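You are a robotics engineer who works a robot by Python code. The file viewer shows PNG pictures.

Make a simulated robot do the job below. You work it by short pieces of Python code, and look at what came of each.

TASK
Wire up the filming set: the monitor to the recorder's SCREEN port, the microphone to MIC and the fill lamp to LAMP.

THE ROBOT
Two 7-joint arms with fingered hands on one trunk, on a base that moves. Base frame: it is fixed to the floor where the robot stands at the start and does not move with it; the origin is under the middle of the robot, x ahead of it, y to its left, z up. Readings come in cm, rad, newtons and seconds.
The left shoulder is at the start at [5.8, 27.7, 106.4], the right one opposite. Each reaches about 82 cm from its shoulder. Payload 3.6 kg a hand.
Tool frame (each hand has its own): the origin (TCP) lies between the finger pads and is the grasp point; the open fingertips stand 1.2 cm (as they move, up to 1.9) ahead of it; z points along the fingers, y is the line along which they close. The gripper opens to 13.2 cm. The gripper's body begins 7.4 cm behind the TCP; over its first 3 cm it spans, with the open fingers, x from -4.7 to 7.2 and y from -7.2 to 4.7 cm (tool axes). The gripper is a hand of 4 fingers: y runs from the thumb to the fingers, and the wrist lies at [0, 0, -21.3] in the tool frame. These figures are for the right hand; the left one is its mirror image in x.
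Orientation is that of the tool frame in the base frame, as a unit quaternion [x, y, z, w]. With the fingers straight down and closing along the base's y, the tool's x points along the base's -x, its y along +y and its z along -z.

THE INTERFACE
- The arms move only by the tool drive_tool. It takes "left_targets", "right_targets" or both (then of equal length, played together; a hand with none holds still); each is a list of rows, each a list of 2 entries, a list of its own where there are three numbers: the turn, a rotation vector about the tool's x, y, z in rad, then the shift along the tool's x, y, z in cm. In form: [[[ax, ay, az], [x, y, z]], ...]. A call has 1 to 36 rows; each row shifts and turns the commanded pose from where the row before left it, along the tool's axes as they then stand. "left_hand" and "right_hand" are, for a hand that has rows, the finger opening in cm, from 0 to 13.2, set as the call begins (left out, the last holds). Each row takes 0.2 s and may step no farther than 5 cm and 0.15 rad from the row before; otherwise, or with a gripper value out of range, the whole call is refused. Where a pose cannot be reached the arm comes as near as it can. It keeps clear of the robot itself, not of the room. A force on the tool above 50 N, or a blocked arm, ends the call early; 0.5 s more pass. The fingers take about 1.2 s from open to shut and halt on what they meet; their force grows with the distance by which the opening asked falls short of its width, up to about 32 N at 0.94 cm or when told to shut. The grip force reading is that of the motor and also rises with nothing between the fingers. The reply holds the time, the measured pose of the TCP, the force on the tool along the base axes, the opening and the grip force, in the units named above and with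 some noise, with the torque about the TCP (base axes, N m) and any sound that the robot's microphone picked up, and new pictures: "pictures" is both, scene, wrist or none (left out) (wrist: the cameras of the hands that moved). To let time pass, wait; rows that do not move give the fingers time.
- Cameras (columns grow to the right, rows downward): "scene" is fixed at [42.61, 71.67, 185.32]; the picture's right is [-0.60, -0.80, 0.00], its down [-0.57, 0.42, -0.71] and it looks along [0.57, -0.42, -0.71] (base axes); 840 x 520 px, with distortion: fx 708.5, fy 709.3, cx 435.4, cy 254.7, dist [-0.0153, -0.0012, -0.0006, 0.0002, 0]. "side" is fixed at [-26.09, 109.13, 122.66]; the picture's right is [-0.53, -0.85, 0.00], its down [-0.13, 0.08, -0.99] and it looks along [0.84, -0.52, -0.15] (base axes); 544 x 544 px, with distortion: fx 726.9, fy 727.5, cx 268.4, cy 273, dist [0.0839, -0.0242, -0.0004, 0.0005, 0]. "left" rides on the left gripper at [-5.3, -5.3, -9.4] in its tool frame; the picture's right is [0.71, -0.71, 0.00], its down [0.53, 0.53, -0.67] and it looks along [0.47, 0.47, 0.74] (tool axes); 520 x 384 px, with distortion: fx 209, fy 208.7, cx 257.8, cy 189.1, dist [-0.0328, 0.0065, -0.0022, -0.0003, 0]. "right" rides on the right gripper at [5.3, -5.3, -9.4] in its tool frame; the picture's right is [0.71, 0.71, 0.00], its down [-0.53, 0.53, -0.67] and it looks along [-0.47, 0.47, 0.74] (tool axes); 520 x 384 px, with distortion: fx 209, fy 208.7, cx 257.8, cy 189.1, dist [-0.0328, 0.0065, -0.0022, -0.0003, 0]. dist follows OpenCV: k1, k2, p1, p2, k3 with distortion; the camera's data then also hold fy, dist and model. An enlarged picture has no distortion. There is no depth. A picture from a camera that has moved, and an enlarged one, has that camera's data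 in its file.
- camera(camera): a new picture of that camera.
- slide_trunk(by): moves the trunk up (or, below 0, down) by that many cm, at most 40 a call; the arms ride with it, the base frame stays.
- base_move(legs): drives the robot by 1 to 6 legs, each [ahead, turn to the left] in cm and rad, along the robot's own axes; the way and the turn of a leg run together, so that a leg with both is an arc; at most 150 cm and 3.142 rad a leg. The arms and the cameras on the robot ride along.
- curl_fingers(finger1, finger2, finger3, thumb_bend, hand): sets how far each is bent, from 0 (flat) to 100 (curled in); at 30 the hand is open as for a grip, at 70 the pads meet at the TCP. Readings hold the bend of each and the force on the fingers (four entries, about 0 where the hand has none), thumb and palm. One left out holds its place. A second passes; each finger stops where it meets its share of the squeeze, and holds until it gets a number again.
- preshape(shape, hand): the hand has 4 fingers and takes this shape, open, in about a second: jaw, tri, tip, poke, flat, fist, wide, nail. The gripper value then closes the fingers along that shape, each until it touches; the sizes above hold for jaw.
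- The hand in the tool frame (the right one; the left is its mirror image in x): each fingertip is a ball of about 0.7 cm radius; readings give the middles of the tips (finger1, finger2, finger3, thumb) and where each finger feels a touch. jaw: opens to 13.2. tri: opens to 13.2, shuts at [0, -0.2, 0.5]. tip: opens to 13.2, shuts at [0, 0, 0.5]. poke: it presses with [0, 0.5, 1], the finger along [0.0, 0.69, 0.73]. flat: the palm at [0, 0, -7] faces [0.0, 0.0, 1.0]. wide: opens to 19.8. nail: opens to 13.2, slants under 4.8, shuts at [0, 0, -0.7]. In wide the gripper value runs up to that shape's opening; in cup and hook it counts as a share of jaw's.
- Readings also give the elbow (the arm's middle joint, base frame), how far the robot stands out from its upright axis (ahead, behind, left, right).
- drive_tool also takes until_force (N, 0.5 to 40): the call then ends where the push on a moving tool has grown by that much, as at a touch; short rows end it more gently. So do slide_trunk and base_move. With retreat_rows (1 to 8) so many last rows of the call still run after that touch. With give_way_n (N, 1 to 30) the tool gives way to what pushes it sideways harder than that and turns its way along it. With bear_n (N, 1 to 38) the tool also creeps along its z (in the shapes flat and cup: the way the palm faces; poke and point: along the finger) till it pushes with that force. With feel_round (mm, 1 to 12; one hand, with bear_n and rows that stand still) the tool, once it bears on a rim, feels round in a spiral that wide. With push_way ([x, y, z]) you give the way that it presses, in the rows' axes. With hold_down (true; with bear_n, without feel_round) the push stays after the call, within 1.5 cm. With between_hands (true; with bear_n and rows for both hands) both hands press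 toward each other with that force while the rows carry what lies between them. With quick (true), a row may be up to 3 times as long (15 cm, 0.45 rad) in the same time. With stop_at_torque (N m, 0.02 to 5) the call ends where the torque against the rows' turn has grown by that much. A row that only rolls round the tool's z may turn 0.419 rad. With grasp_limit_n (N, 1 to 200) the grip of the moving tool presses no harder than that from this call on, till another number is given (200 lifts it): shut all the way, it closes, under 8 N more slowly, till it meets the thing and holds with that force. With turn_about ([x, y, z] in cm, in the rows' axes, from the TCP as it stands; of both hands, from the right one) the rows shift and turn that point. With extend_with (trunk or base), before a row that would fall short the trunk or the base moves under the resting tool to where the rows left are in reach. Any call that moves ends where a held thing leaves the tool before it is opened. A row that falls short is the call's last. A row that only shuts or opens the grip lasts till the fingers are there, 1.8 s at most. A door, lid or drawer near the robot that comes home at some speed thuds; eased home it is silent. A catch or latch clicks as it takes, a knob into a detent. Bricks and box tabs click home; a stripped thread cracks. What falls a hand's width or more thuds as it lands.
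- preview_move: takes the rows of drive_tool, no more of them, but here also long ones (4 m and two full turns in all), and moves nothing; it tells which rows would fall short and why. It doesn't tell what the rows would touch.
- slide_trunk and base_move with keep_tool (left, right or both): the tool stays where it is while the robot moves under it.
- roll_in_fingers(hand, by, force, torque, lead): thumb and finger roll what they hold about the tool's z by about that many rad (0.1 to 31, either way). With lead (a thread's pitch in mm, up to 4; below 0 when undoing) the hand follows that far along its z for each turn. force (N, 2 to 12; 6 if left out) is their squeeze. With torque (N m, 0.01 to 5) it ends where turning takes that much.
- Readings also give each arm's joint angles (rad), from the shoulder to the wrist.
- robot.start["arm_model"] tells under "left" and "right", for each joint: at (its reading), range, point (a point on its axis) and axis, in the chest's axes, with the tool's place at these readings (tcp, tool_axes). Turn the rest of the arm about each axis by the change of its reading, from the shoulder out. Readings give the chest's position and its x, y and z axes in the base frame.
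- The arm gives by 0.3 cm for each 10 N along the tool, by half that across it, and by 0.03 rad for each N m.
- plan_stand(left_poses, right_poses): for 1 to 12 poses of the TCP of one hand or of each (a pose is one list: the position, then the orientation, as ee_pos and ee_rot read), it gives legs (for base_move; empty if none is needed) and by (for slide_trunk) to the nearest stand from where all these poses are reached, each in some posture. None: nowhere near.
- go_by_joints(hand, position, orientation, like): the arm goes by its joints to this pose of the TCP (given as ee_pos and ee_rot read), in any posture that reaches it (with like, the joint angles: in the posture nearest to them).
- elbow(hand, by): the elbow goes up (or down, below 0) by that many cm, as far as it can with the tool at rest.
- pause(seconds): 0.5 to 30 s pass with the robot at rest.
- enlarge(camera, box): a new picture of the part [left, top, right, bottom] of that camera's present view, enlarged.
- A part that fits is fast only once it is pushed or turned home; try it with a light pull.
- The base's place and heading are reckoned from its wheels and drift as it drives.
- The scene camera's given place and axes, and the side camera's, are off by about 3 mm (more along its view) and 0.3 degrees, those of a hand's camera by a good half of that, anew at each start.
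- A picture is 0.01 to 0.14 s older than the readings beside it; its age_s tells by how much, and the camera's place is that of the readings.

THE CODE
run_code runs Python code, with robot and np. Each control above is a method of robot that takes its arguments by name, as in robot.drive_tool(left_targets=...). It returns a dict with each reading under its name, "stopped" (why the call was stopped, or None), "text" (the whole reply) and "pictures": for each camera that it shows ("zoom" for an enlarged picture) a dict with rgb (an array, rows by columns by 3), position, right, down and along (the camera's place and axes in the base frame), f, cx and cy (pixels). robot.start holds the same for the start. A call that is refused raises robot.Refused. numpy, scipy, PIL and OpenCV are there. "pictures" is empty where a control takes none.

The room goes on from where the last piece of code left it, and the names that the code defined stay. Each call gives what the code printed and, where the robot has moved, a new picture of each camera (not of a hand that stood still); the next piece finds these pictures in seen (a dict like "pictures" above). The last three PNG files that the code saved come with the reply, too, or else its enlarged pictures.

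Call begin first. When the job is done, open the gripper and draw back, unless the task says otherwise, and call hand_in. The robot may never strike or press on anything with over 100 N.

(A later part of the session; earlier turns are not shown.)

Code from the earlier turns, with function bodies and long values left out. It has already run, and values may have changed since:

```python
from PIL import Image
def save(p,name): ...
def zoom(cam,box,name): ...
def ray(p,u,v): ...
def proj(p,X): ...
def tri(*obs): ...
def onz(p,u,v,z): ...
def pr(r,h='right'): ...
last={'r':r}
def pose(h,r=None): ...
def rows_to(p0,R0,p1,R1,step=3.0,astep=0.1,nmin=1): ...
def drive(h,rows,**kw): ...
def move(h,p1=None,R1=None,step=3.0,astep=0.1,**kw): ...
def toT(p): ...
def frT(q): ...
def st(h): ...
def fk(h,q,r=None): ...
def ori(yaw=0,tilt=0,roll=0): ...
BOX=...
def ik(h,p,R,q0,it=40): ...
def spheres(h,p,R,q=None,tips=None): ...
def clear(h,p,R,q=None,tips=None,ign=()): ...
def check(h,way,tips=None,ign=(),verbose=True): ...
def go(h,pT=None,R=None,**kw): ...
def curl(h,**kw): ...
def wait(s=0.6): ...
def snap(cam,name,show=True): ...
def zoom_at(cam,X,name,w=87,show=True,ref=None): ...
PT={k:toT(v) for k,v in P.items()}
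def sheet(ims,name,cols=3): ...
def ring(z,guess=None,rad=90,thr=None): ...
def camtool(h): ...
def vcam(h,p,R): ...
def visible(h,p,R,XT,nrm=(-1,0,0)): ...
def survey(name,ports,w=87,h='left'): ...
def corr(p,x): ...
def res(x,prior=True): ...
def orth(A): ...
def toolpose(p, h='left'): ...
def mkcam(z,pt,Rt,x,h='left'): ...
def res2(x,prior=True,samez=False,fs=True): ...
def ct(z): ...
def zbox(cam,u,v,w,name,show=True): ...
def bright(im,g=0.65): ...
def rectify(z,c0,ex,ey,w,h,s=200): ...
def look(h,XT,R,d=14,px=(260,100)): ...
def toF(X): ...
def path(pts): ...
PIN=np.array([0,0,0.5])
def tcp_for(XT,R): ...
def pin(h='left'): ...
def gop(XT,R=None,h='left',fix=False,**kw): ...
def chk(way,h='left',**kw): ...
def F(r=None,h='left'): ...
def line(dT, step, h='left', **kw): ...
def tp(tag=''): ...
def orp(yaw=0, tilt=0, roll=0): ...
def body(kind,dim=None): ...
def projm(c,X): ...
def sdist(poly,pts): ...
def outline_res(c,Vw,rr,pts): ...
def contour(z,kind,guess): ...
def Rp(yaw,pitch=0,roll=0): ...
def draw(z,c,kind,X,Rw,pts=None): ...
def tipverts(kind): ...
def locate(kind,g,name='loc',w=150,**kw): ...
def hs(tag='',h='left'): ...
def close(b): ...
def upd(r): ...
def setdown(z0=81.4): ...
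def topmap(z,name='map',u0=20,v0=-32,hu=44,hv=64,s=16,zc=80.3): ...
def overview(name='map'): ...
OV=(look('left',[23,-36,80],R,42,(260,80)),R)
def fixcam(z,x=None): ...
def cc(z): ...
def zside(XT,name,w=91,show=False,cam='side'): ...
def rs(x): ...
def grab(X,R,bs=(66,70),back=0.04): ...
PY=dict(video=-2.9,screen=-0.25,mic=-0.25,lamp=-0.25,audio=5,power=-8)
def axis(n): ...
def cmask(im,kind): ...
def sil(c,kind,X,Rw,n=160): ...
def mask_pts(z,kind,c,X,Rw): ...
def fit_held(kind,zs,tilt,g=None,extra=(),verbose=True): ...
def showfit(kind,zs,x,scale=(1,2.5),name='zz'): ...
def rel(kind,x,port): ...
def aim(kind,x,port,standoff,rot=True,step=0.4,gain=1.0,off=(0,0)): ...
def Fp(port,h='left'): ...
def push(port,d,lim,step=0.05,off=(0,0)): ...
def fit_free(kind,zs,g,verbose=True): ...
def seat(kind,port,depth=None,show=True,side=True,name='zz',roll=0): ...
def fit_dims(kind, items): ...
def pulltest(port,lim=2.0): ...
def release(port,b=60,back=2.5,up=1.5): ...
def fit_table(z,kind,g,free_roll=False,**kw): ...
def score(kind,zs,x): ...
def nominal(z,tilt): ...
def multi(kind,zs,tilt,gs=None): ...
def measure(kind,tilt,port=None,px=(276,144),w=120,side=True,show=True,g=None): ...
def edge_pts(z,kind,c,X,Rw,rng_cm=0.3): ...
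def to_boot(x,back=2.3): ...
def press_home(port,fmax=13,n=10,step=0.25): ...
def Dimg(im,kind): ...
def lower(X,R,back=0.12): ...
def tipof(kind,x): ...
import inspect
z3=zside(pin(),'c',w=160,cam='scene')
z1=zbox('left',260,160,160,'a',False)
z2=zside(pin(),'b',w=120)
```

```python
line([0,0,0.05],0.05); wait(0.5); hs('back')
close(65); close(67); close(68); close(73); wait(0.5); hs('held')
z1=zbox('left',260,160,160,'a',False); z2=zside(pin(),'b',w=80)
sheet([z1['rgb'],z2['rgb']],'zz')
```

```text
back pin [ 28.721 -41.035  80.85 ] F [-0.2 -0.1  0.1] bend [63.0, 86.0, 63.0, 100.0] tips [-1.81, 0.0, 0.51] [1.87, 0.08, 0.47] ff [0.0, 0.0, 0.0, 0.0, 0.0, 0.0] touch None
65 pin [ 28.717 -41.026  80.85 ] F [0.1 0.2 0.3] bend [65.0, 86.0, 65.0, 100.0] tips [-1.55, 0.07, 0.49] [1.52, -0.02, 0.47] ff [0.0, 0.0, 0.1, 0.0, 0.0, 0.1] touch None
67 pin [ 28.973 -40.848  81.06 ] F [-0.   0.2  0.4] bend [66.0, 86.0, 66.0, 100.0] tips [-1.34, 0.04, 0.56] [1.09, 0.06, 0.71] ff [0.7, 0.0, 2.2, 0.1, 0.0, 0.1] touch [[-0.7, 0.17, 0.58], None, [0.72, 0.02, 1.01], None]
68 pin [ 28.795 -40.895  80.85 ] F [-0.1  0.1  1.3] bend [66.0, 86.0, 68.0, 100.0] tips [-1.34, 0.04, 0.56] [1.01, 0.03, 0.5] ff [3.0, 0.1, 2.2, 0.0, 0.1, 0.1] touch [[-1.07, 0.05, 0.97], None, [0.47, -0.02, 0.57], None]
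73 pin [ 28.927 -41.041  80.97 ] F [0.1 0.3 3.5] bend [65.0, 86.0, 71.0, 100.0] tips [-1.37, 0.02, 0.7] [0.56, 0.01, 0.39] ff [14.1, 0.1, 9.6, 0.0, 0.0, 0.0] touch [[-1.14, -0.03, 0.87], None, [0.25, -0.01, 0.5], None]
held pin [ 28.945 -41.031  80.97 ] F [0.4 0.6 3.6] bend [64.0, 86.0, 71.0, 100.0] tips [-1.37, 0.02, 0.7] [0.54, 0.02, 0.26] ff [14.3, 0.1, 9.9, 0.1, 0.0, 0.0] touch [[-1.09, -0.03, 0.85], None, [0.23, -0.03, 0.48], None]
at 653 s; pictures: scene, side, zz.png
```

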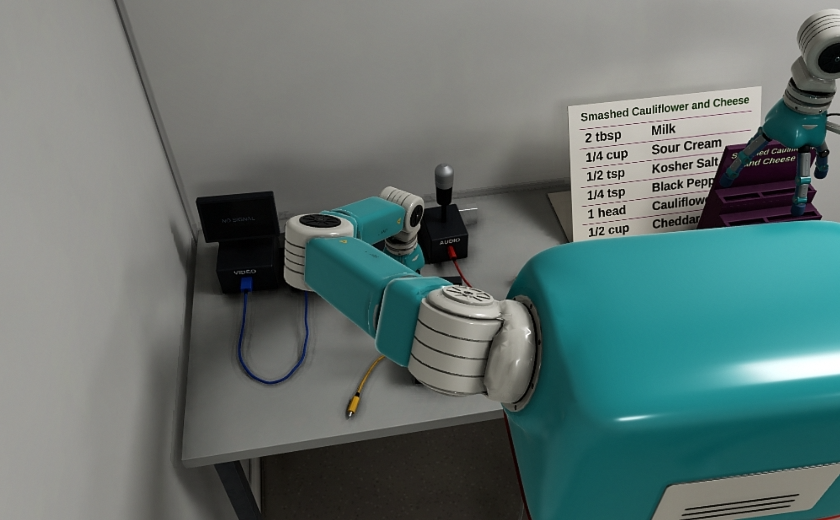

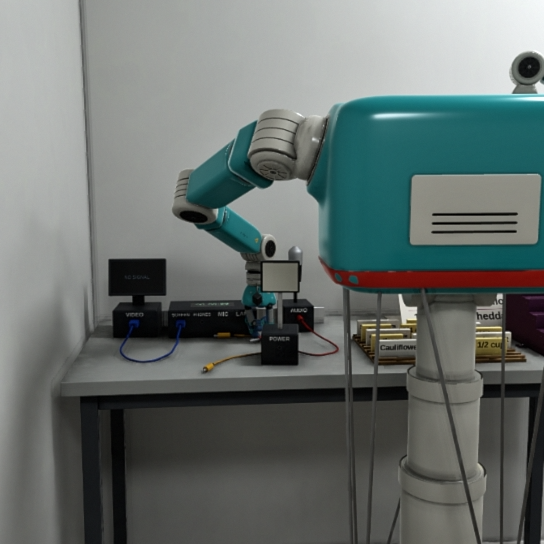

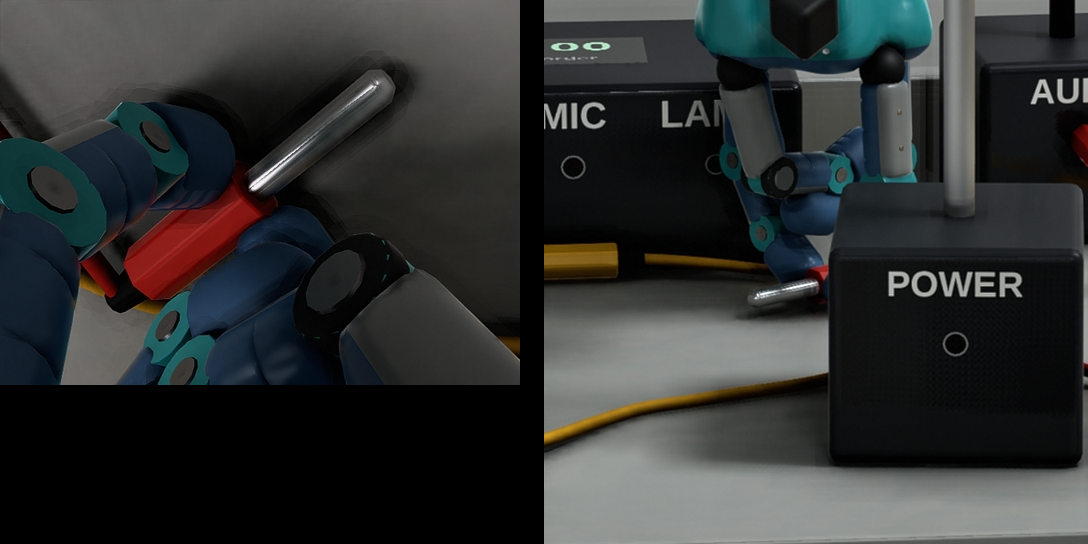

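```python
line([-0.2,0,0.5],0.1); wait(0.5); hs('lift')
line([-1.3,0.8,0.1],0.2); wait(0.5); hs('away')
z1=zbox('left',260,160,160,'a',False); z2=zside(pin(),'b',w=80)
sheet([z1['rgb'],z2['rgb']],'zz')
chk([([26,-37,81.5],orp(105,0)),([25,-34,81.5],orp(70,0)),([25,-33,81.5],orp(45,0))])
st('left')
```

```text
lift pin [ 28.596 -41.01   81.38 ] F [-0.1  0.2 -0.2] bend [63.0, 86.0, 73.0, 100.0] tips [-1.61, 0.04, 0.82] [0.28, 0.05, 0.13] ff [8.9, 0.0, 9.0, 0.1, 0.1, 0.1] touch [[-1.24, -0.05, 0.84], None, [-0.04, -0.07, 0.52], None]
away pin [ 27.365 -40.14   81.47 ] F [0.7 0.3 0. ] bend [63.0, 86.0, 73.0, 100.0] tips [-1.61, 0.04, 0.82] [0.28, 0.05, 0.13] ff [8.8, 0.1, 8.8, 0.0, 0.0, 0.0] touch [[-1.18, -0.09, 0.82], None, [0.06, 0.04, 0.42], None]
[ 26. -37.  82.] clear (0.5, 'tip0', 'table') ikerr 0.0 elbow [  5.172 -22.74  117.469] q [ 1.032  0.942 -1.464  1.357 -1.709  1.07   2.547]
[ 25. -34.  82.] clear (0.5, 'tip0', 'table') ikerr 0.01 elbow [  3.984 -20.932 118.317] q [ 1.02   1.015 -1.488  1.391 -1.686  1.034  1.896]
[ 25. -33.  82.] clear (0.5, 'tip0', 'table') ikerr 0.01 elbow [  3.778 -20.602 118.589] q [ 1.022  1.03  -1.5    1.383 -1.668  1.021  1.433]
left T [ 27.367 -40.139  81.97 ] elbow [  6.747 -25.046 116.46 ] F [ 0.606  1.218 -1.2  ] q [ 1.051  0.855 -1.445  1.297 -1.719  1.105  2.979]
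at 657 s; pictures: scene, left, side, zz.png
```

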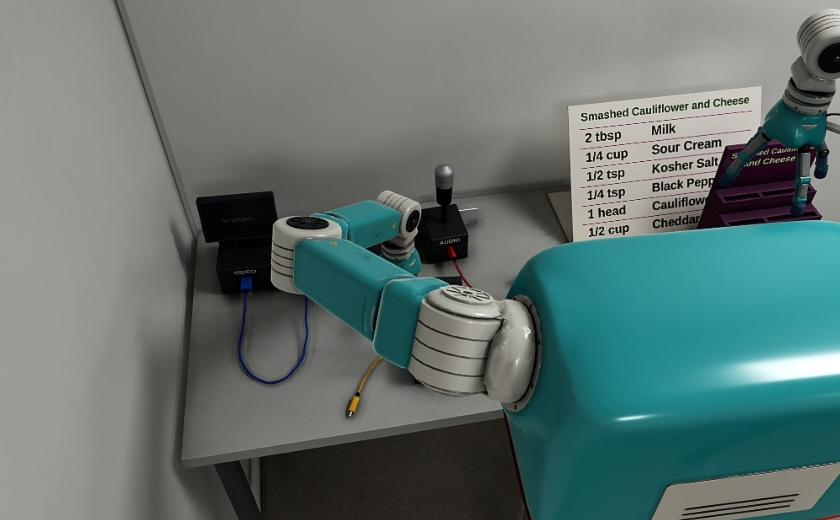

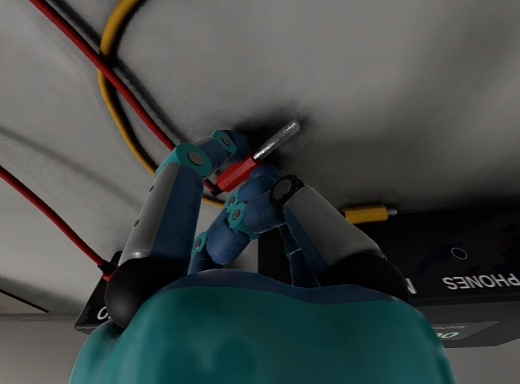

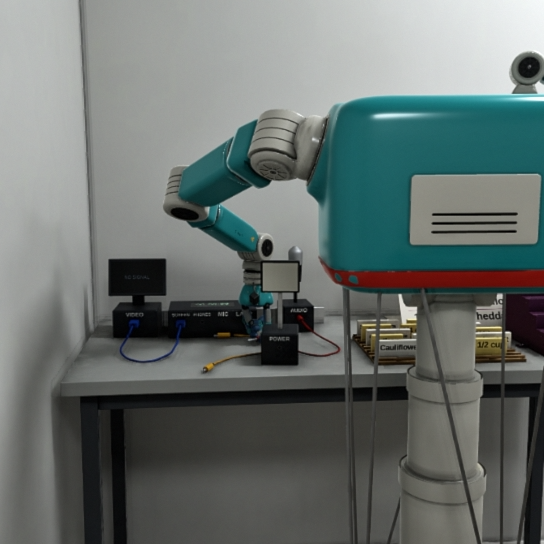

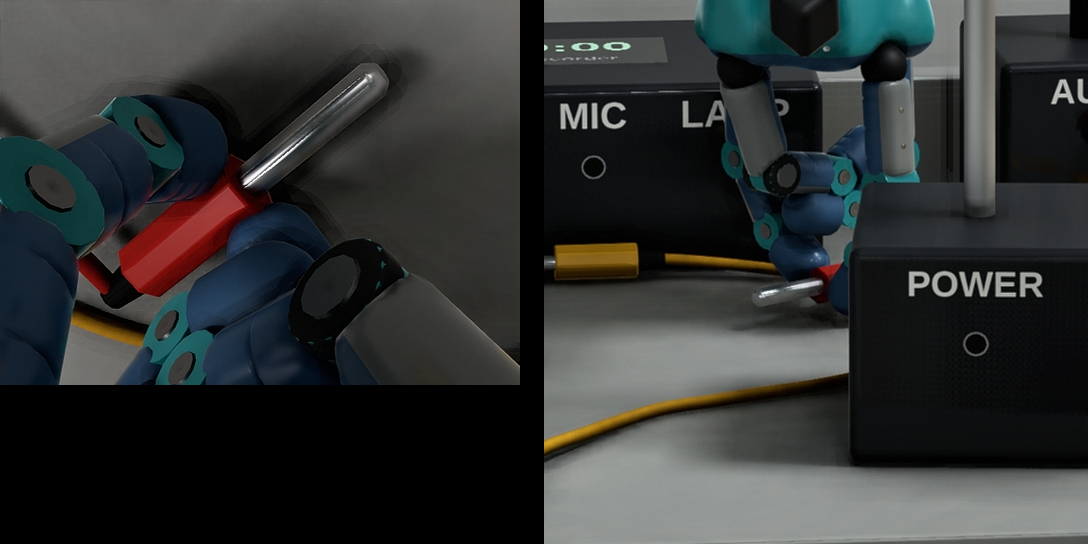

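```python
way=[([26,-38,81.7],orp(105,0)),([25.5,-35.5,81.7],orp(70,0)),([25.5,-34,81.7],orp(35,0))]
print(chk(way))
for X,R in way:
    gop(X,R,step=0.6,astep=0.06,until_force=4.0); hs('c')
    if last['r']['stopped']: break
wait(0.5)
z1=zbox('left',260,160,160,'a',False); z2=zside(pin(),'b',w=120)
sheet([z1['rgb'],z2['rgb']],'zz')
```

```text
[ 26.  -38.   82.2] clear (0.5, 'tip0', 'table') ikerr 0.02 elbow [  5.47  -23.136 117.482] q [ 1.042  0.928 -1.466  1.367 -1.716  1.078  2.573]
[ 25.5 -35.5  82.2] clear (0.7, 'tip0', 'table') ikerr 0.01 elbow [  4.663 -21.788 118.188] q [ 1.037  0.983 -1.49   1.382 -1.69   1.048  1.921]
[ 25.5 -34.   82.2] clear (0.7, 'tip0', 'table') ikerr 0.01 elbow [  4.34  -21.25  118.583] q [ 1.039  1.007 -1.507  1.37  -1.664  1.029  1.272]
0.5
c pin [ 26.095 -38.037  81.65 ] F [ 0.   0.6 -0.4] bend [63.0, 86.0, 73.0, 100.0] tips [-1.61, 0.04, 0.82] [0.28, 0.05, 0.13] ff [8.8, 0.1, 8.7, 0.0, 0.0, 0.0] touch [[-1.2, -0.01, 0.81], None, [-0.05, -0.02, 0.54], None]
c pin [ 25.281 -35.377  81.6  ] F [-0.7 -0.1 -0.5] bend [63.0, 86.0, 73.0, 100.0] tips [-1.61, 0.04, 0.82] [0.28, 0.05, 0.13] ff [8.8, 0.1, 8.8, 0.0, 0.0, 0.0] touch [[-1.23, -0.03, 0.77], None, [0.0, -0.05, 0.52], None]
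c pin [ 25.651 -34.075  81.73 ] F [-0.6  0.3  0.4] bend [63.0, 86.0, 73.0, 100.0] tips [-1.61, 0.04, 0.82] [0.28, 0.05, 0.13] ff [8.7, 0.0, 8.8, 0.1, 0.1, 0.0] touch [[-1.15, 0.07, 0.76], None, [-0.1, -0.02, 0.51], None]
at 665 s; pictures: scene, left, side, zz.png
```

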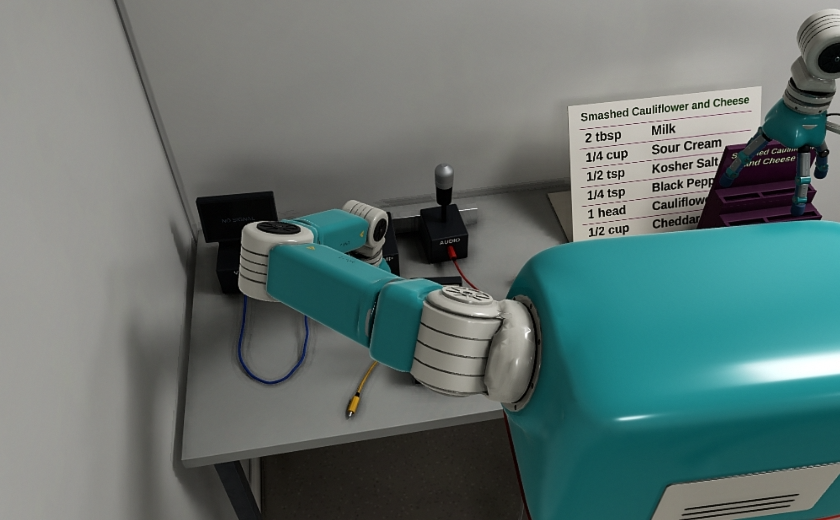

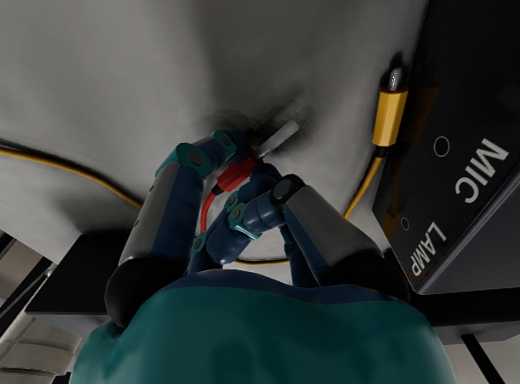

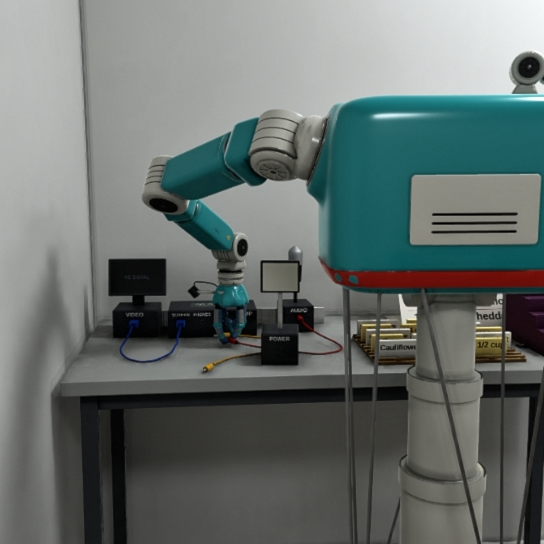

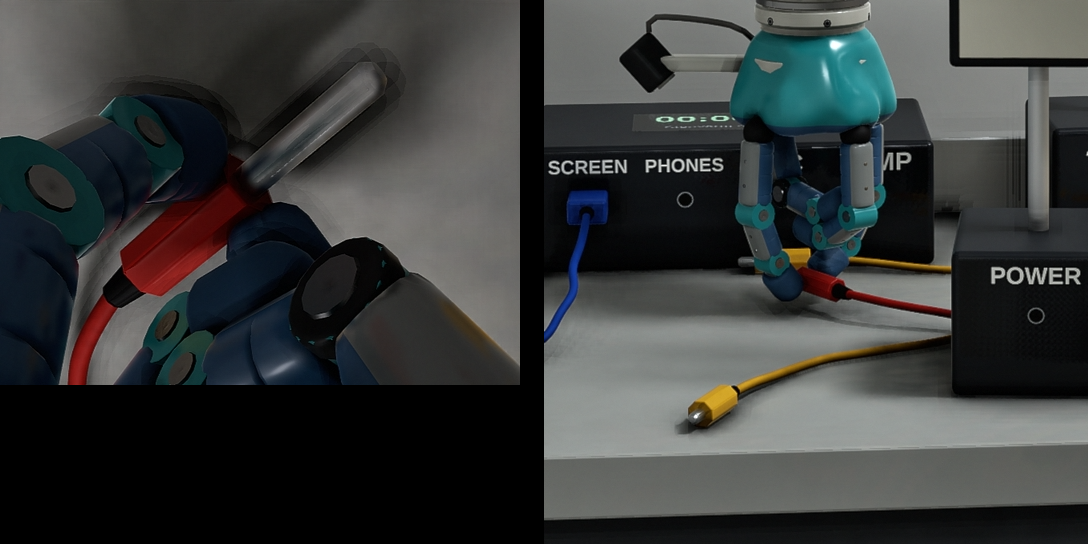

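```python
r=line([0,0,-1.2],0.05,until_force=1.5); hs('down')
line([0,0,0.05],0.05)
close(68); close(64); close(60); wait(0.5)
line([0,0,3],0.4); wait(0.5)
g,im=locate('r',(25.0,-34.3,35),free_roll=True); Image.fromarray(im).save('zz.png')
gop([25,-33,92],orp(20,0),step=2)
print(check('left',[(OV[0],OV[1])]))
im=overview()
```

```text
STOPPED: stopped in row 16 (left hand): the force on the tool changed by as much as was asked; the comma
down pin [ 25.753 -33.944  81.08 ] F [ 0.6 -0.3  2.1] bend [63.0, 86.0, 73.0, 100.0] tips [-1.61, 0.04, 0.82] [0.28, 0.05, 0.13] ff [11.2, 0.1, 9.1, 0.0, 0.0, 0.0] touch [[-1.23, 0.0, 1.02], None, [-0.01, -0.05, 0.5], None]
68 pin [ 25.623 -34.237  81.17 ] F [ 0.2 -0.1  0. ] bend [69.0, 86.0, 67.0, 100.0] tips [-1.01, -0.02, 0.42] [1.17, 0.0, 0.65] ff [2.9, 0.0, 3.7, 0.0, 0.1, 0.0] touch [[-0.59, -0.06, 0.76], None, [0.7, 0.18, 0.73], None]
64 pin [ 25.669 -34.044  81.11 ] F [ 0.1 -0.2  0.5] bend [63.0, 86.0, 64.0, 100.0] tips [-1.77, -0.02, 0.54] [1.66, -0.07, 0.56] ff [0.0, 0.1, 0.0, 0.0, 0.1, 0.0] touch None
60 pin [ 25.678 -34.061  81.11 ] F [-0.1 -0.4  0. ] bend [60.0, 86.0, 60.0, 100.0] tips [-2.26, 0.0, 0.53] [2.18, -0.02, 0.44] ff [0.1, 0.0, 0.0, 0.1, 0.0, 0.1] touch None
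plug [ 25.266 -34.23   62.939   7.925] res 0.19
[ 13.851 -35.558 110.215] clear (3.1, 'mid2', 'lamph') ikerr 0.0 elbow [-10.473 -12.169 134.808] q [ 1.378  1.752 -1.299  2.464 -1.725  1.209  0.374]
3.1
at 680 s; pictures: scene, left, side, zz.png, map.png
```

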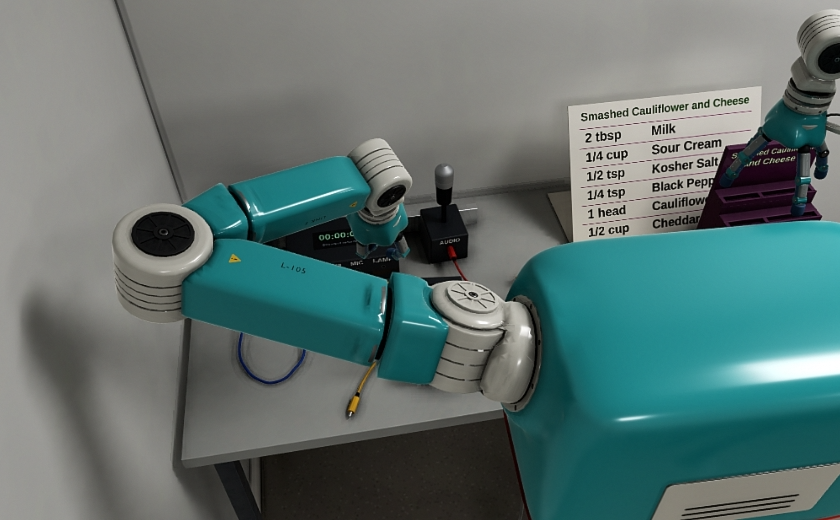

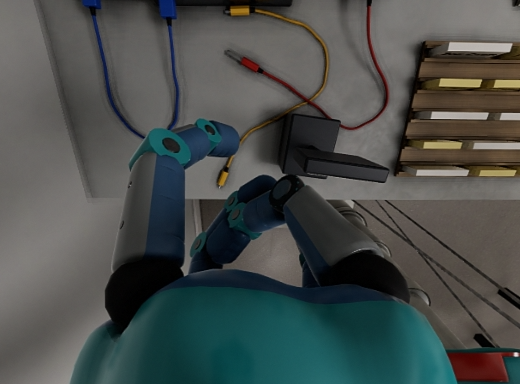

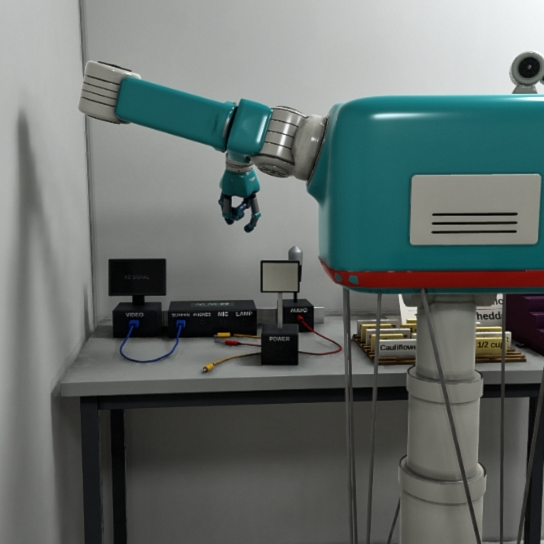

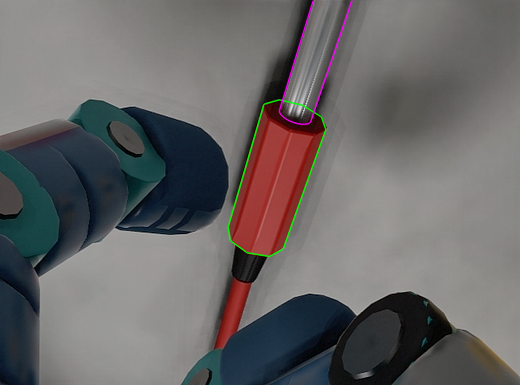

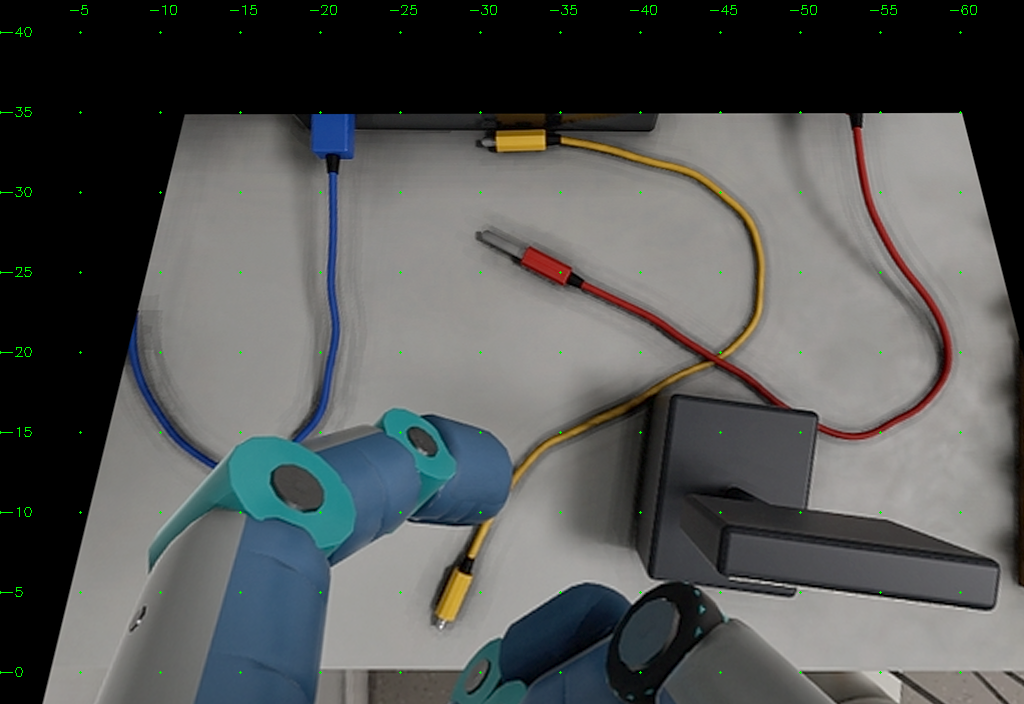

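```python
G=np.array([25.266,-34.23,63.0])
way=[([22,-31,100],orp(30,5)),([G[0],G[1],90],orp(63,15)),([G[0],G[1],83.5],orp(63,15))]
w=chk(way)
if w>1:
    for X,R in way: gop(X,R,step=2.5)
    wait(0.6); g,im=locate('r',G,free_roll=True); Image.fromarray(im).save('zz.png'); hs()
chk([([G[0],G[1],80.9],orp(63,15)),([25,-33.5,84.4],orp(30,15)),(PT['mic']-axis('mic')*6+[0,0,0.4],orp(0,15)),(PT['mic']-axis('mic')*2.3,orp(0,15))])
```

```text
[ 21.962 -31.022 100.498] clear (4.9, 'tip2', 'lamph') ikerr 0.0 elbow [ -1.894 -14.863 128.836] q [ 1.208  1.418 -1.344  1.865 -1.613  1.292  1.305]
[ 25.207 -34.345  90.483] clear (4.7, 'palm', 'lamph') ikerr 0.0 elbow [  4.144 -20.085 122.275] q [ 1.134  1.095 -1.447  1.691 -1.949  1.305  2.089]
[ 25.207 -34.345  83.983] clear (2.0, 'wrist', 'lamph') ikerr 0.0 elbow [  4.588 -21.571 118.586] q [ 1.046  0.995 -1.488  1.561 -2.031  1.201  2.093]
plug [ 25.276 -34.266  62.928  -9.703] res 0.12
 pin [ 25.405 -34.176  83.457] F [ 0.  -0.1  0.2] bend [60.0, 86.0, 60.0, 100.0] tips [-2.26, 0.0, 0.53] [2.18, -0.02, 0.44] ff [0.0, 0.0, 0.0, 0.0, 0.0, 0.1] touch None
[ 25.207 -34.345  81.383] clear (0.2, 'tip0', 'table') ikerr 0.0 elbow [  4.897 -22.656 117.614] q [ 1.021  0.946 -1.532  1.483 -2.051  1.135  2.094]
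[ 24.888 -33.565  84.883] clear (0.6, 'wrist', 'lamph') ikerr 0.0 elbow [  3.021 -19.271 121.418] q [ 1.073  1.115 -1.587  1.678 -2.074  0.987  1.597]
[ 27.641 -32.584  84.858] clear (1.7, 'wrist', 'lamph') ikerr 0.0 elbow [  2.897 -18.983 122.249] q [ 1.1    1.137 -1.634  1.56  -1.906  0.776  0.904]
[ 31.341 -32.6    84.458] clear (0.4, 'kn3', 'rec') ikerr 0.0 elbow [  4.679 -21.14  121.13 ] q [ 1.116  1.042 -1.62   1.367 -1.788  0.775  0.758]
at 687 s; pictures: scene, left, side, zz.png
```

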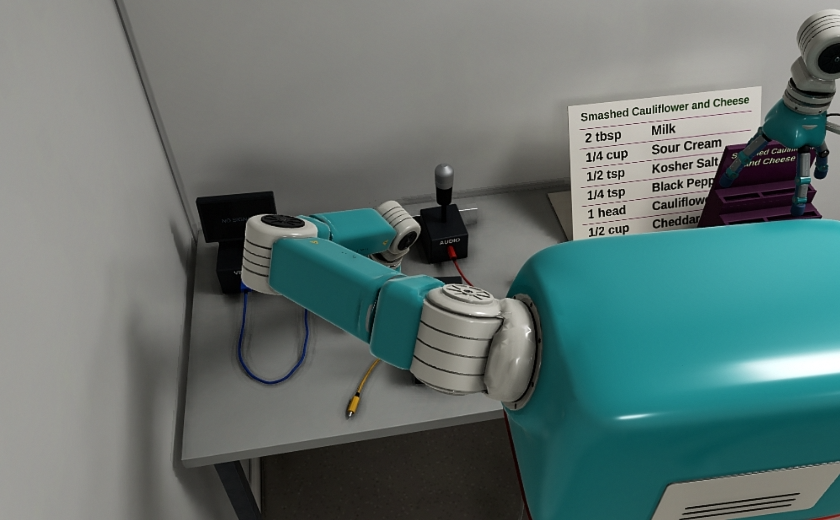

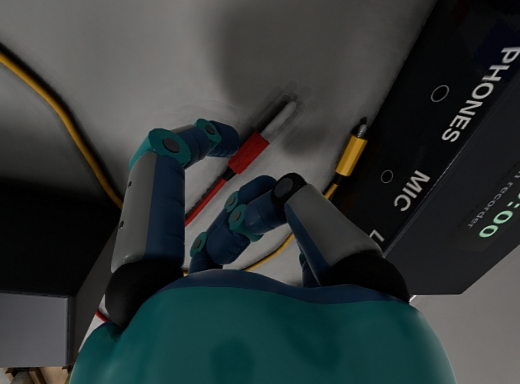

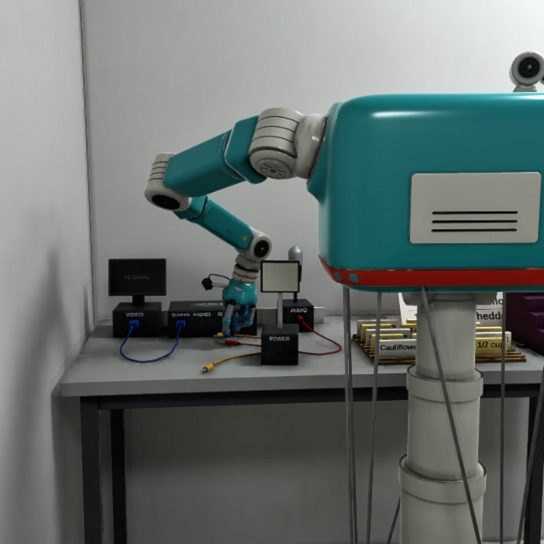

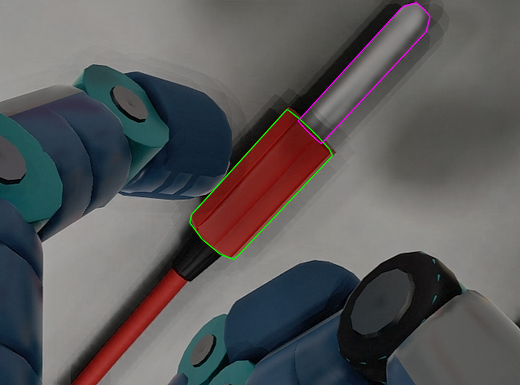

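```python
G=g[:2]-0.15*np.array([np.cos(np.radians(63)),np.sin(np.radians(63))])
lower(G,orp(63,15),back=0.1)
for b in (64,66,68,73): close(b)
line([0,0,0.4],0.1); wait(0.5); hs('lift')
line([0,0,0.8],0.2); wait(0.5); hs('lift')
x_=measure('r',15,None,px=(285,135),w=140)
```

```text
STOPPED: stopped in row 12 (left hand): the force on the tool changed by as much as was asked; the comma
table pin [ 25.339 -34.245  80.937] F [ 0.7 -0.4  2. ] bend [60.0, 86.0, 60.0, 100.0] tips [-2.26, 0.0, 0.53] [2.18, -0.02, 0.44] ff [1.0, 0.1, 0.7, 0.0, 0.0, 0.1] touch [[-2.18, 0.4, 1.32], None, [2.21, 0.45, 1.36], None]
STOPPED: stopped in row 1 (left hand): the held thing left the tool; the commanded pose is now the measu
clear pin [ 25.357 -34.235  80.907] F [-0.3 -0.   0.2] bend [60.0, 86.0, 60.0, 100.0] tips [-2.26, 0.0, 0.53] [2.37, -0.07, 0.39] ff [0.2, 0.0, 0.1, 0.0, 0.0, 0.0] touch None
64 pin [ 25.357 -34.235  80.907] F [ 0.1 -0.2  1.2] bend [64.0, 86.0, 65.0, 100.0] tips [-1.71, 0.03, 0.54] [1.5, 0.05, 0.6] ff [0.1, 0.0, 0.6, 0.0, 0.0, 0.0] touch [None, None, [1.33, 0.46, 1.22], None]
66 pin [ 25.348 -34.24   80.907] F [0.2 0.2 1.2] bend [67.0, 86.0, 66.0, 100.0] tips [-1.18, -0.03, 0.39] [1.49, -0.02, 0.41] ff [0.0, 0.0, 0.0, 0.0, 0.0, 0.0] touch None
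68 pin [ 25.336 -34.257  80.977] F [ 0.  -0.3  2.6] bend [72.0, 86.0, 64.0, 100.0] tips [-0.46, 0.07, 0.26] [1.58, -0.1, 0.57] ff [4.3, 0.0, 6.1, 0.0, 0.1, 0.0] touch [[-0.12, 0.0, 0.33], None, [1.19, 0.1, 0.69], None]
73 pin [ 25.33  -34.33   81.067] F [-0.4 -0.3  4.5] bend [72.0, 86.0, 64.0, 100.0] tips [-0.33, 0.03, 0.34] [1.59, 0.01, 0.79] ff [9.2, 0.0, 16.0, 0.0, 0.0, 0.0] touch [[-0.13, -0.04, 0.56], None, [1.33, 0.2, 1.18], None]
lift pin [ 25.268 -34.258  81.277] F [-0.1 -0.4  0.5] bend [72.0, 86.0, 63.0, 100.0] tips [-0.4, -0.05, 0.28] [1.46, 0.08, 0.94] ff [5.7, 0.0, 7.8, 0.1, 0.0, 0.1] touch [[-0.09, -0.03, 0.59], None, [1.24, 0.06, 0.99], None]
lift pin [ 25.342 -34.163  81.987] F [-0.   0.2  0.1] bend [74.0, 86.0, 60.0, 100.0] tips [0.03, 0.06, 0.15] [1.87, -0.07, 1.25] ff [7.1, 0.0, 7.0, 0.1, 0.0, 0.0] touch [[0.28, -0.1, 0.83], None, [1.49, -0.03, 1.07], None]
plug [ 26.17  -34.557  81.448  68.452   2.842   5.758  -0.008   0.075  -0.014] score 175 nominal [ 26.266 -34.582  81.697  62.931  -0.059   0.152]
at 701 s; pictures: scene, left, side, zz.png
```

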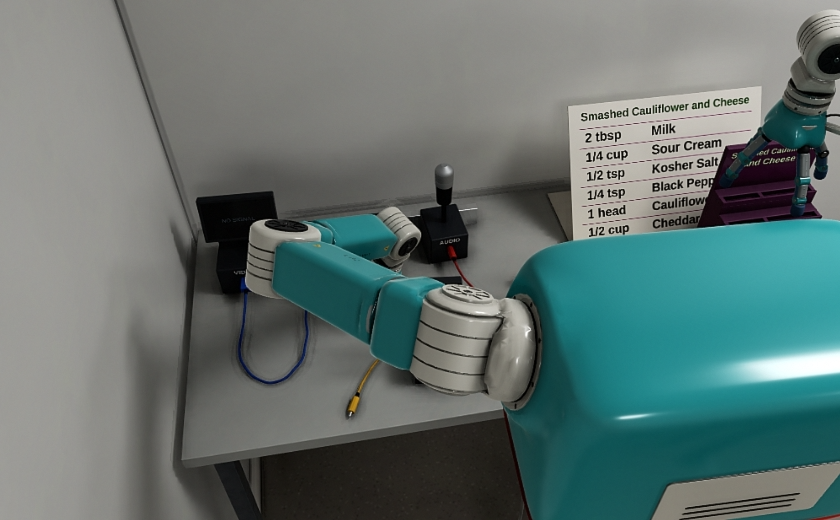

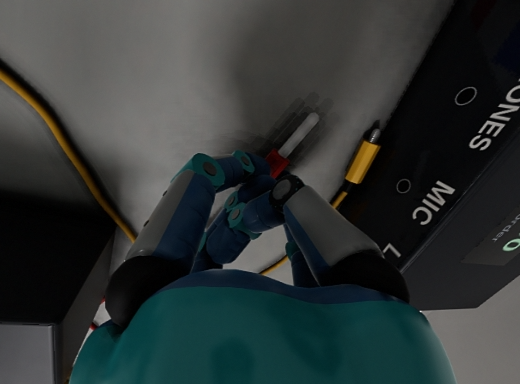

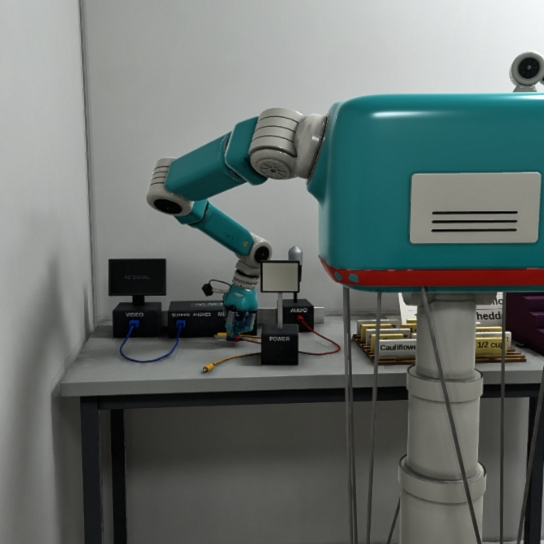

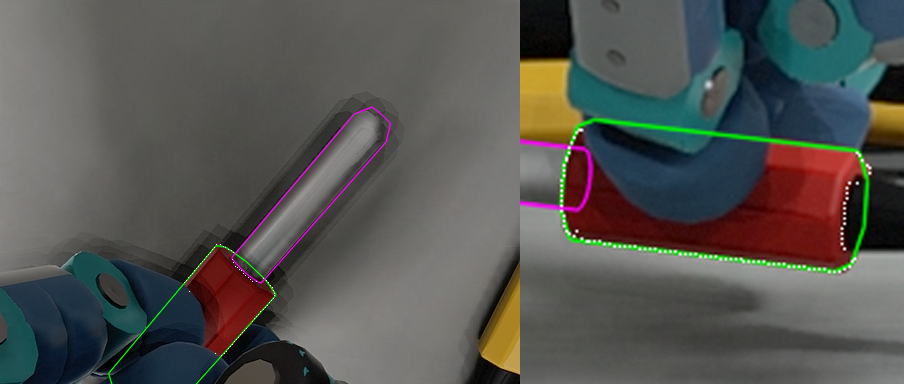

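```python
wait(1.0); hs('now')
r=line([0,0,-1.2],0.05,until_force=1.2); hs('down')
close(68); close(64); close(60); wait(0.5)
line([0,0,1.5],0.3); line([0,0,0.5],0.3); wait(0.5); hs('up')
g,im=locate('r',(25.6,-34.3,63),free_roll=True); Image.fromarray(im).save('zz.png')
```

```text
now pin [ 25.324 -34.172  81.977] F [ 0.  -0.2  0.1] bend [74.0, 86.0, 60.0, 100.0] tips [0.03, 0.06, 0.15] [1.87, -0.07, 1.25] ff [7.0, 0.0, 7.1, 0.0, 0.1, 0.1] touch [[0.3, -0.17, 0.77], None, [1.47, -0.02, 1.14], None]
STOPPED: stopped in row 14 (left hand): the force on the tool changed by as much as was asked; the comma
down pin [ 25.386 -34.331  81.397] F [-0.5  0.5  3.5] bend [70.0, 86.0, 64.0, 100.0] tips [-0.61, 0.0, 0.49] [1.14, 0.02, 0.98] ff [5.4, 0.0, 4.6, 0.1, 0.1, 0.0] touch [[-0.58, 0.34, 1.11], None, [0.69, 0.09, 1.19], None]
68 pin [ 25.345 -34.32   81.437] F [-0.2  0.   1.1] bend [68.0, 86.0, 57.0, 100.0] tips [-1.01, 0.02, 0.4] [2.51, 0.02, 1.07] ff [0.1, 0.1, 0.3, 0.0, 0.0, 0.1] touch [None, None, [2.59, 0.39, 1.8], None]
64 pin [ 25.349 -34.328  81.417] F [-0.  -0.  -0.1] bend [64.0, 86.0, 64.0, 100.0] tips [-1.66, -0.04, 0.57] [1.69, 0.05, 0.44] ff [0.0, 0.0, 0.0, 0.0, 0.1, 0.0] touch None
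60 pin [ 25.358 -34.324  81.417] F [-0.1  0.2  0. ] bend [60.0, 86.0, 60.0, 100.0] tips [-2.37, -0.03, 0.51] [2.37, 0.05, 0.6] ff [0.0, 0.1, 0.1, 0.0, 0.0, 0.0] touch None
up pin [ 25.334 -34.19   83.427] F [-0.1 -0.1 -0. ] bend [60.0, 86.0, 60.0, 100.0] tips [-2.37, -0.03, 0.51] [2.37, 0.05, 0.6] ff [0.0, 0.1, 0.0, 0.0, 0.1, 0.1] touch None
plug [ 25.621 -34.299  66.335 -18.954] res 0.27
at 712 s; pictures: scene, left, side, zz.png
```

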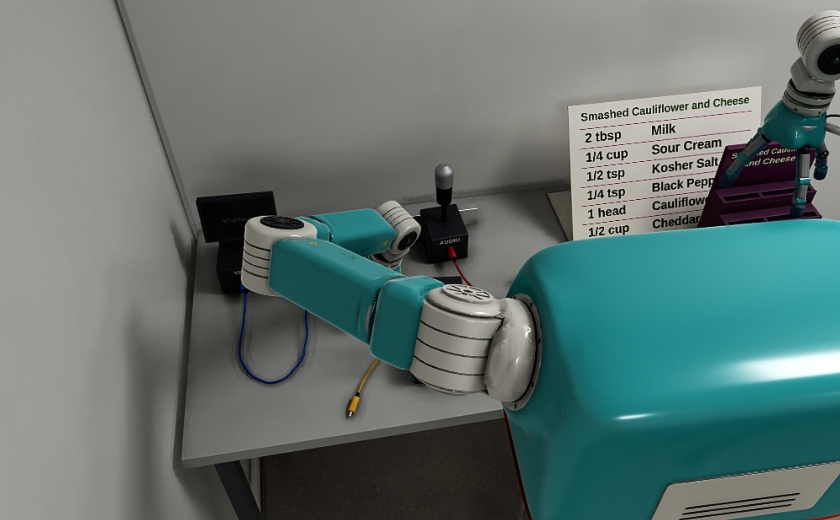

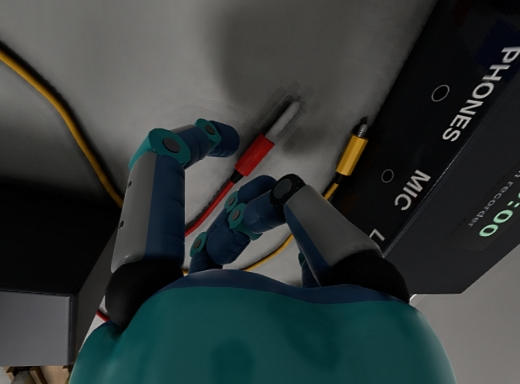

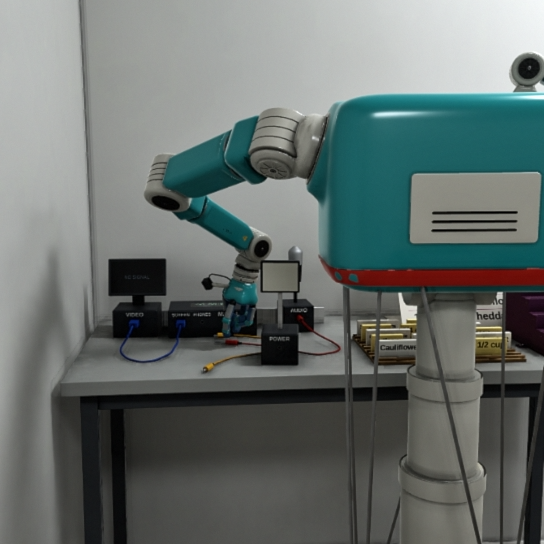

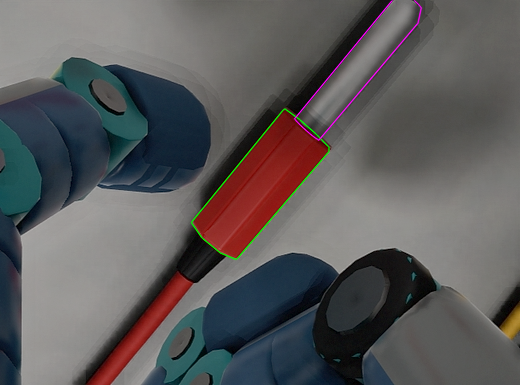

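```python
def lower2(X,R,back=0.1):
    gop([X[0],X[1],81.9],R,step=1.0); wait(0.5); p=snap('left','tmp',False); pt,Rt=toolpose(p)[:2]; p=toT(pt+Rt.apply(PIN)); line([X[0]-p[0],X[1]-p[1],81.3-p[2]],0.3)
    close(63)
    line([0,0,-0.9],0.04,until_force=1.2); wait(0.5); hs('table')
    r=line([0,0,back],0.2)
    if r['stopped']: r=line([0,0,back],0.2)
    wait(0.5)
    for k in range(3):
        ff=last['r']['left_finger forces']
        if max(ff[0],ff[2])<0.2 and F()[2]<0.6: break
        line([0,0,0.04],0.05); wait(0.5)
    hs('clear')
G=g[:2]-0.25*np.array([np.cos(np.radians(66)),np.sin(np.radians(66))])
lower2(G,orp(66,15),back=0.1)
for b in (65,67,68): close(b)
z1=zbox('left',270,150,140,'a',False); z2=zside(pin(),'b',w=60)
sheet([z1['rgb'],z2['rgb']],'zz')
```

```text
63 pin [ 25.517 -34.44   81.247] F [-0.3 -0.  -0.1] bend [63.0, 86.0, 63.0, 100.0] tips [-1.84, -0.07, 0.53] [1.71, 0.03, 0.66] ff [0.0, 0.0, 0.0, 0.0, 0.0, 0.0] touch None
STOPPED: stopped in row 12 (left hand): the force on the tool changed by as much as was asked; the comma
table pin [ 25.444 -34.343  80.827] F [-0.  -0.3  0.8] bend [63.0, 86.0, 63.0, 100.0] tips [-1.84, -0.07, 0.53] [1.91, 0.03, 0.53] ff [0.2, 0.0, 0.6, 0.0, 0.1, 0.1] touch [None, None, [1.81, 0.42, 1.26], None]
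clear pin [ 25.412 -34.326  80.837] F [-0.2 -0.2 -0. ] bend [63.0, 86.0, 63.0, 100.0] tips [-1.84, -0.07, 0.53] [1.73, 0.03, 0.51] ff [0.0, 0.0, 0.0, 0.0, 0.1, 0.1] touch None
65 pin [ 25.417 -34.335  80.837] F [ 0.  -0.1 -0.4] bend [65.0, 86.0, 65.0, 100.0] tips [-1.48, -0.05, 0.53] [1.57, -0.04, 0.47] ff [0.0, 0.0, 0.0, 0.0, 0.0, 0.0] touch None
67 pin [ 25.408 -34.317  80.817] F [ 0.2 -0.2  0.4] bend [67.0, 86.0, 68.0, 100.0] tips [-1.1, -0.03, 0.48] [1.2, -0.03, 0.47] ff [1.5, 0.0, 1.5, 0.0, 0.1, 0.0] touch [[-0.64, -0.05, 0.47], None, [0.75, 0.02, 0.45], None]
68 pin [ 25.465 -34.468  81.067] F [ 0.4 -0.3  1.7] bend [66.0, 86.0, 68.0, 100.0] tips [-1.21, -0.08, 0.79] [0.9, 0.0, 0.61] ff [5.0, 0.0, 5.3, 0.0, 0.1, 0.0] touch [[-0.81, 0.07, 0.81], None, [0.47, -0.01, 0.67], None]
at 723 s; pictures: scene, left, side, zz.png
```

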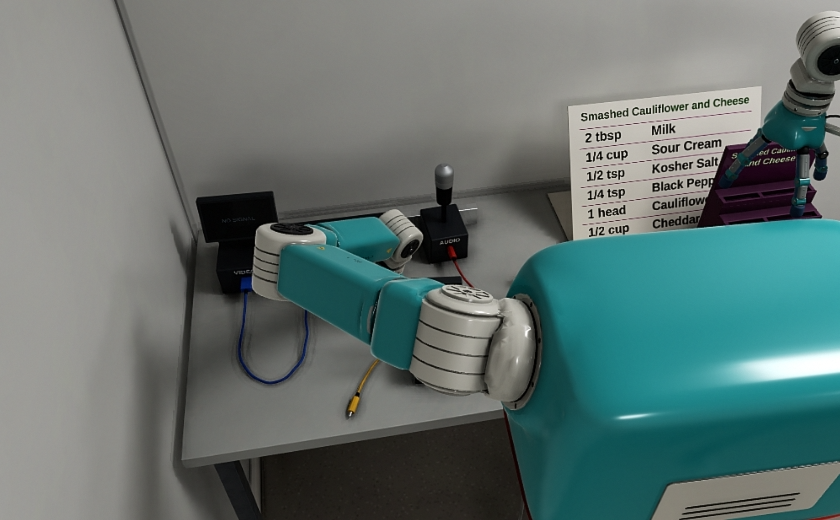

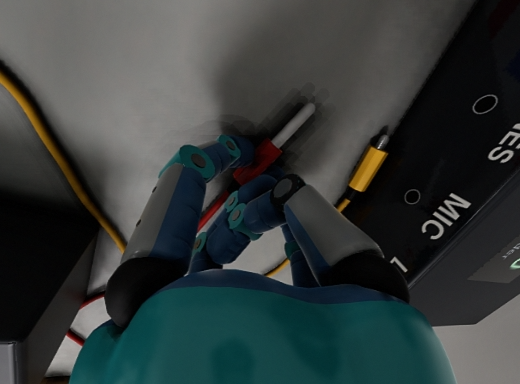

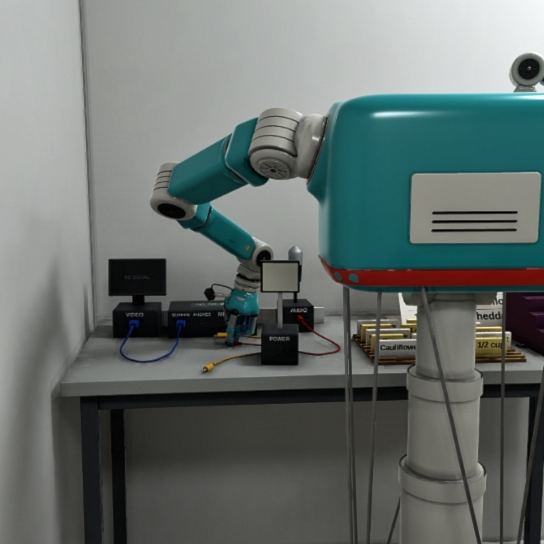

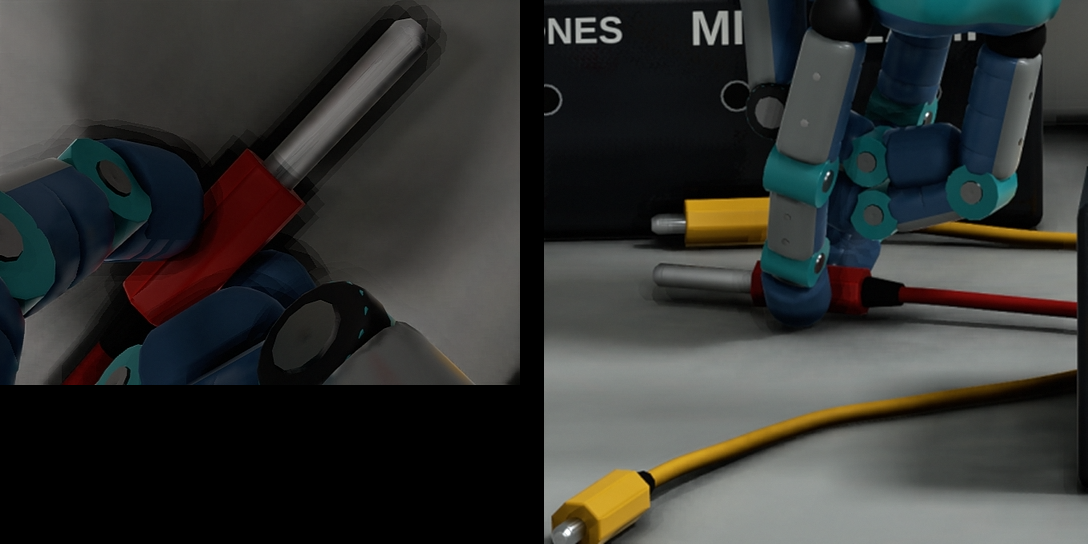

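```python
line([0,0,0.4],0.1); wait(0.5); hs('lift')
close(72); wait(1.0); hs('firm')
line([0.3,0.3,0.8],0.2); wait(0.5); hs('lift')
x_=measure('r',15,None,px=(285,135),w=140)
```

```text
lift pin [ 25.503 -34.436  81.227] F [ 0.2 -0.1  0.1] bend [66.0, 86.0, 68.0, 100.0] tips [-1.29, -0.03, 0.76] [0.9, 0.0, 0.61] ff [4.3, 0.0, 4.2, 0.0, 0.0, 0.0] touch [[-0.82, 0.0, 0.72], None, [0.42, -0.06, 0.72], None]
72 pin [ 25.508 -34.445  81.217] F [-0.1 -0.3  0.1] bend [64.0, 86.0, 71.0, 100.0] tips [-1.41, 0.01, 0.79] [0.64, 0.03, 0.43] ff [8.2, 0.1, 7.7, 0.0, 0.0, 0.0] touch [[-1.02, -0.03, 0.88], None, [0.19, -0.02, 0.59], None]
firm pin [ 25.508 -34.445  81.217] F [0.1 0.1 0. ] bend [64.0, 86.0, 71.0, 100.0] tips [-1.41, 0.01, 0.79] [0.64, 0.03, 0.43] ff [8.1, 0.0, 7.7, 0.0, 0.1, 0.1] touch [[-1.02, 0.04, 0.89], None, [0.14, 0.02, 0.56], None]
lift pin [ 25.779 -34.034  82.117] F [-0.2 -0.2 -0.1] bend [64.0, 86.0, 71.0, 100.0] tips [-1.41, 0.01, 0.79] [0.45, -0.01, 0.3] ff [8.1, 0.0, 7.7, 0.0, 0.0, 0.0] touch [[-1.01, 0.01, 0.79], None, [0.11, -0.02, 0.63], None]
plug [ 25.47  -33.807  81.767  61.35    0.625  -9.692   0.001   0.017  -0.071] score 220 nominal [ 25.336 -33.895  81.956  65.996  -0.075  -0.146]
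at 728 s; pictures: scene, left, side, zz.png
```

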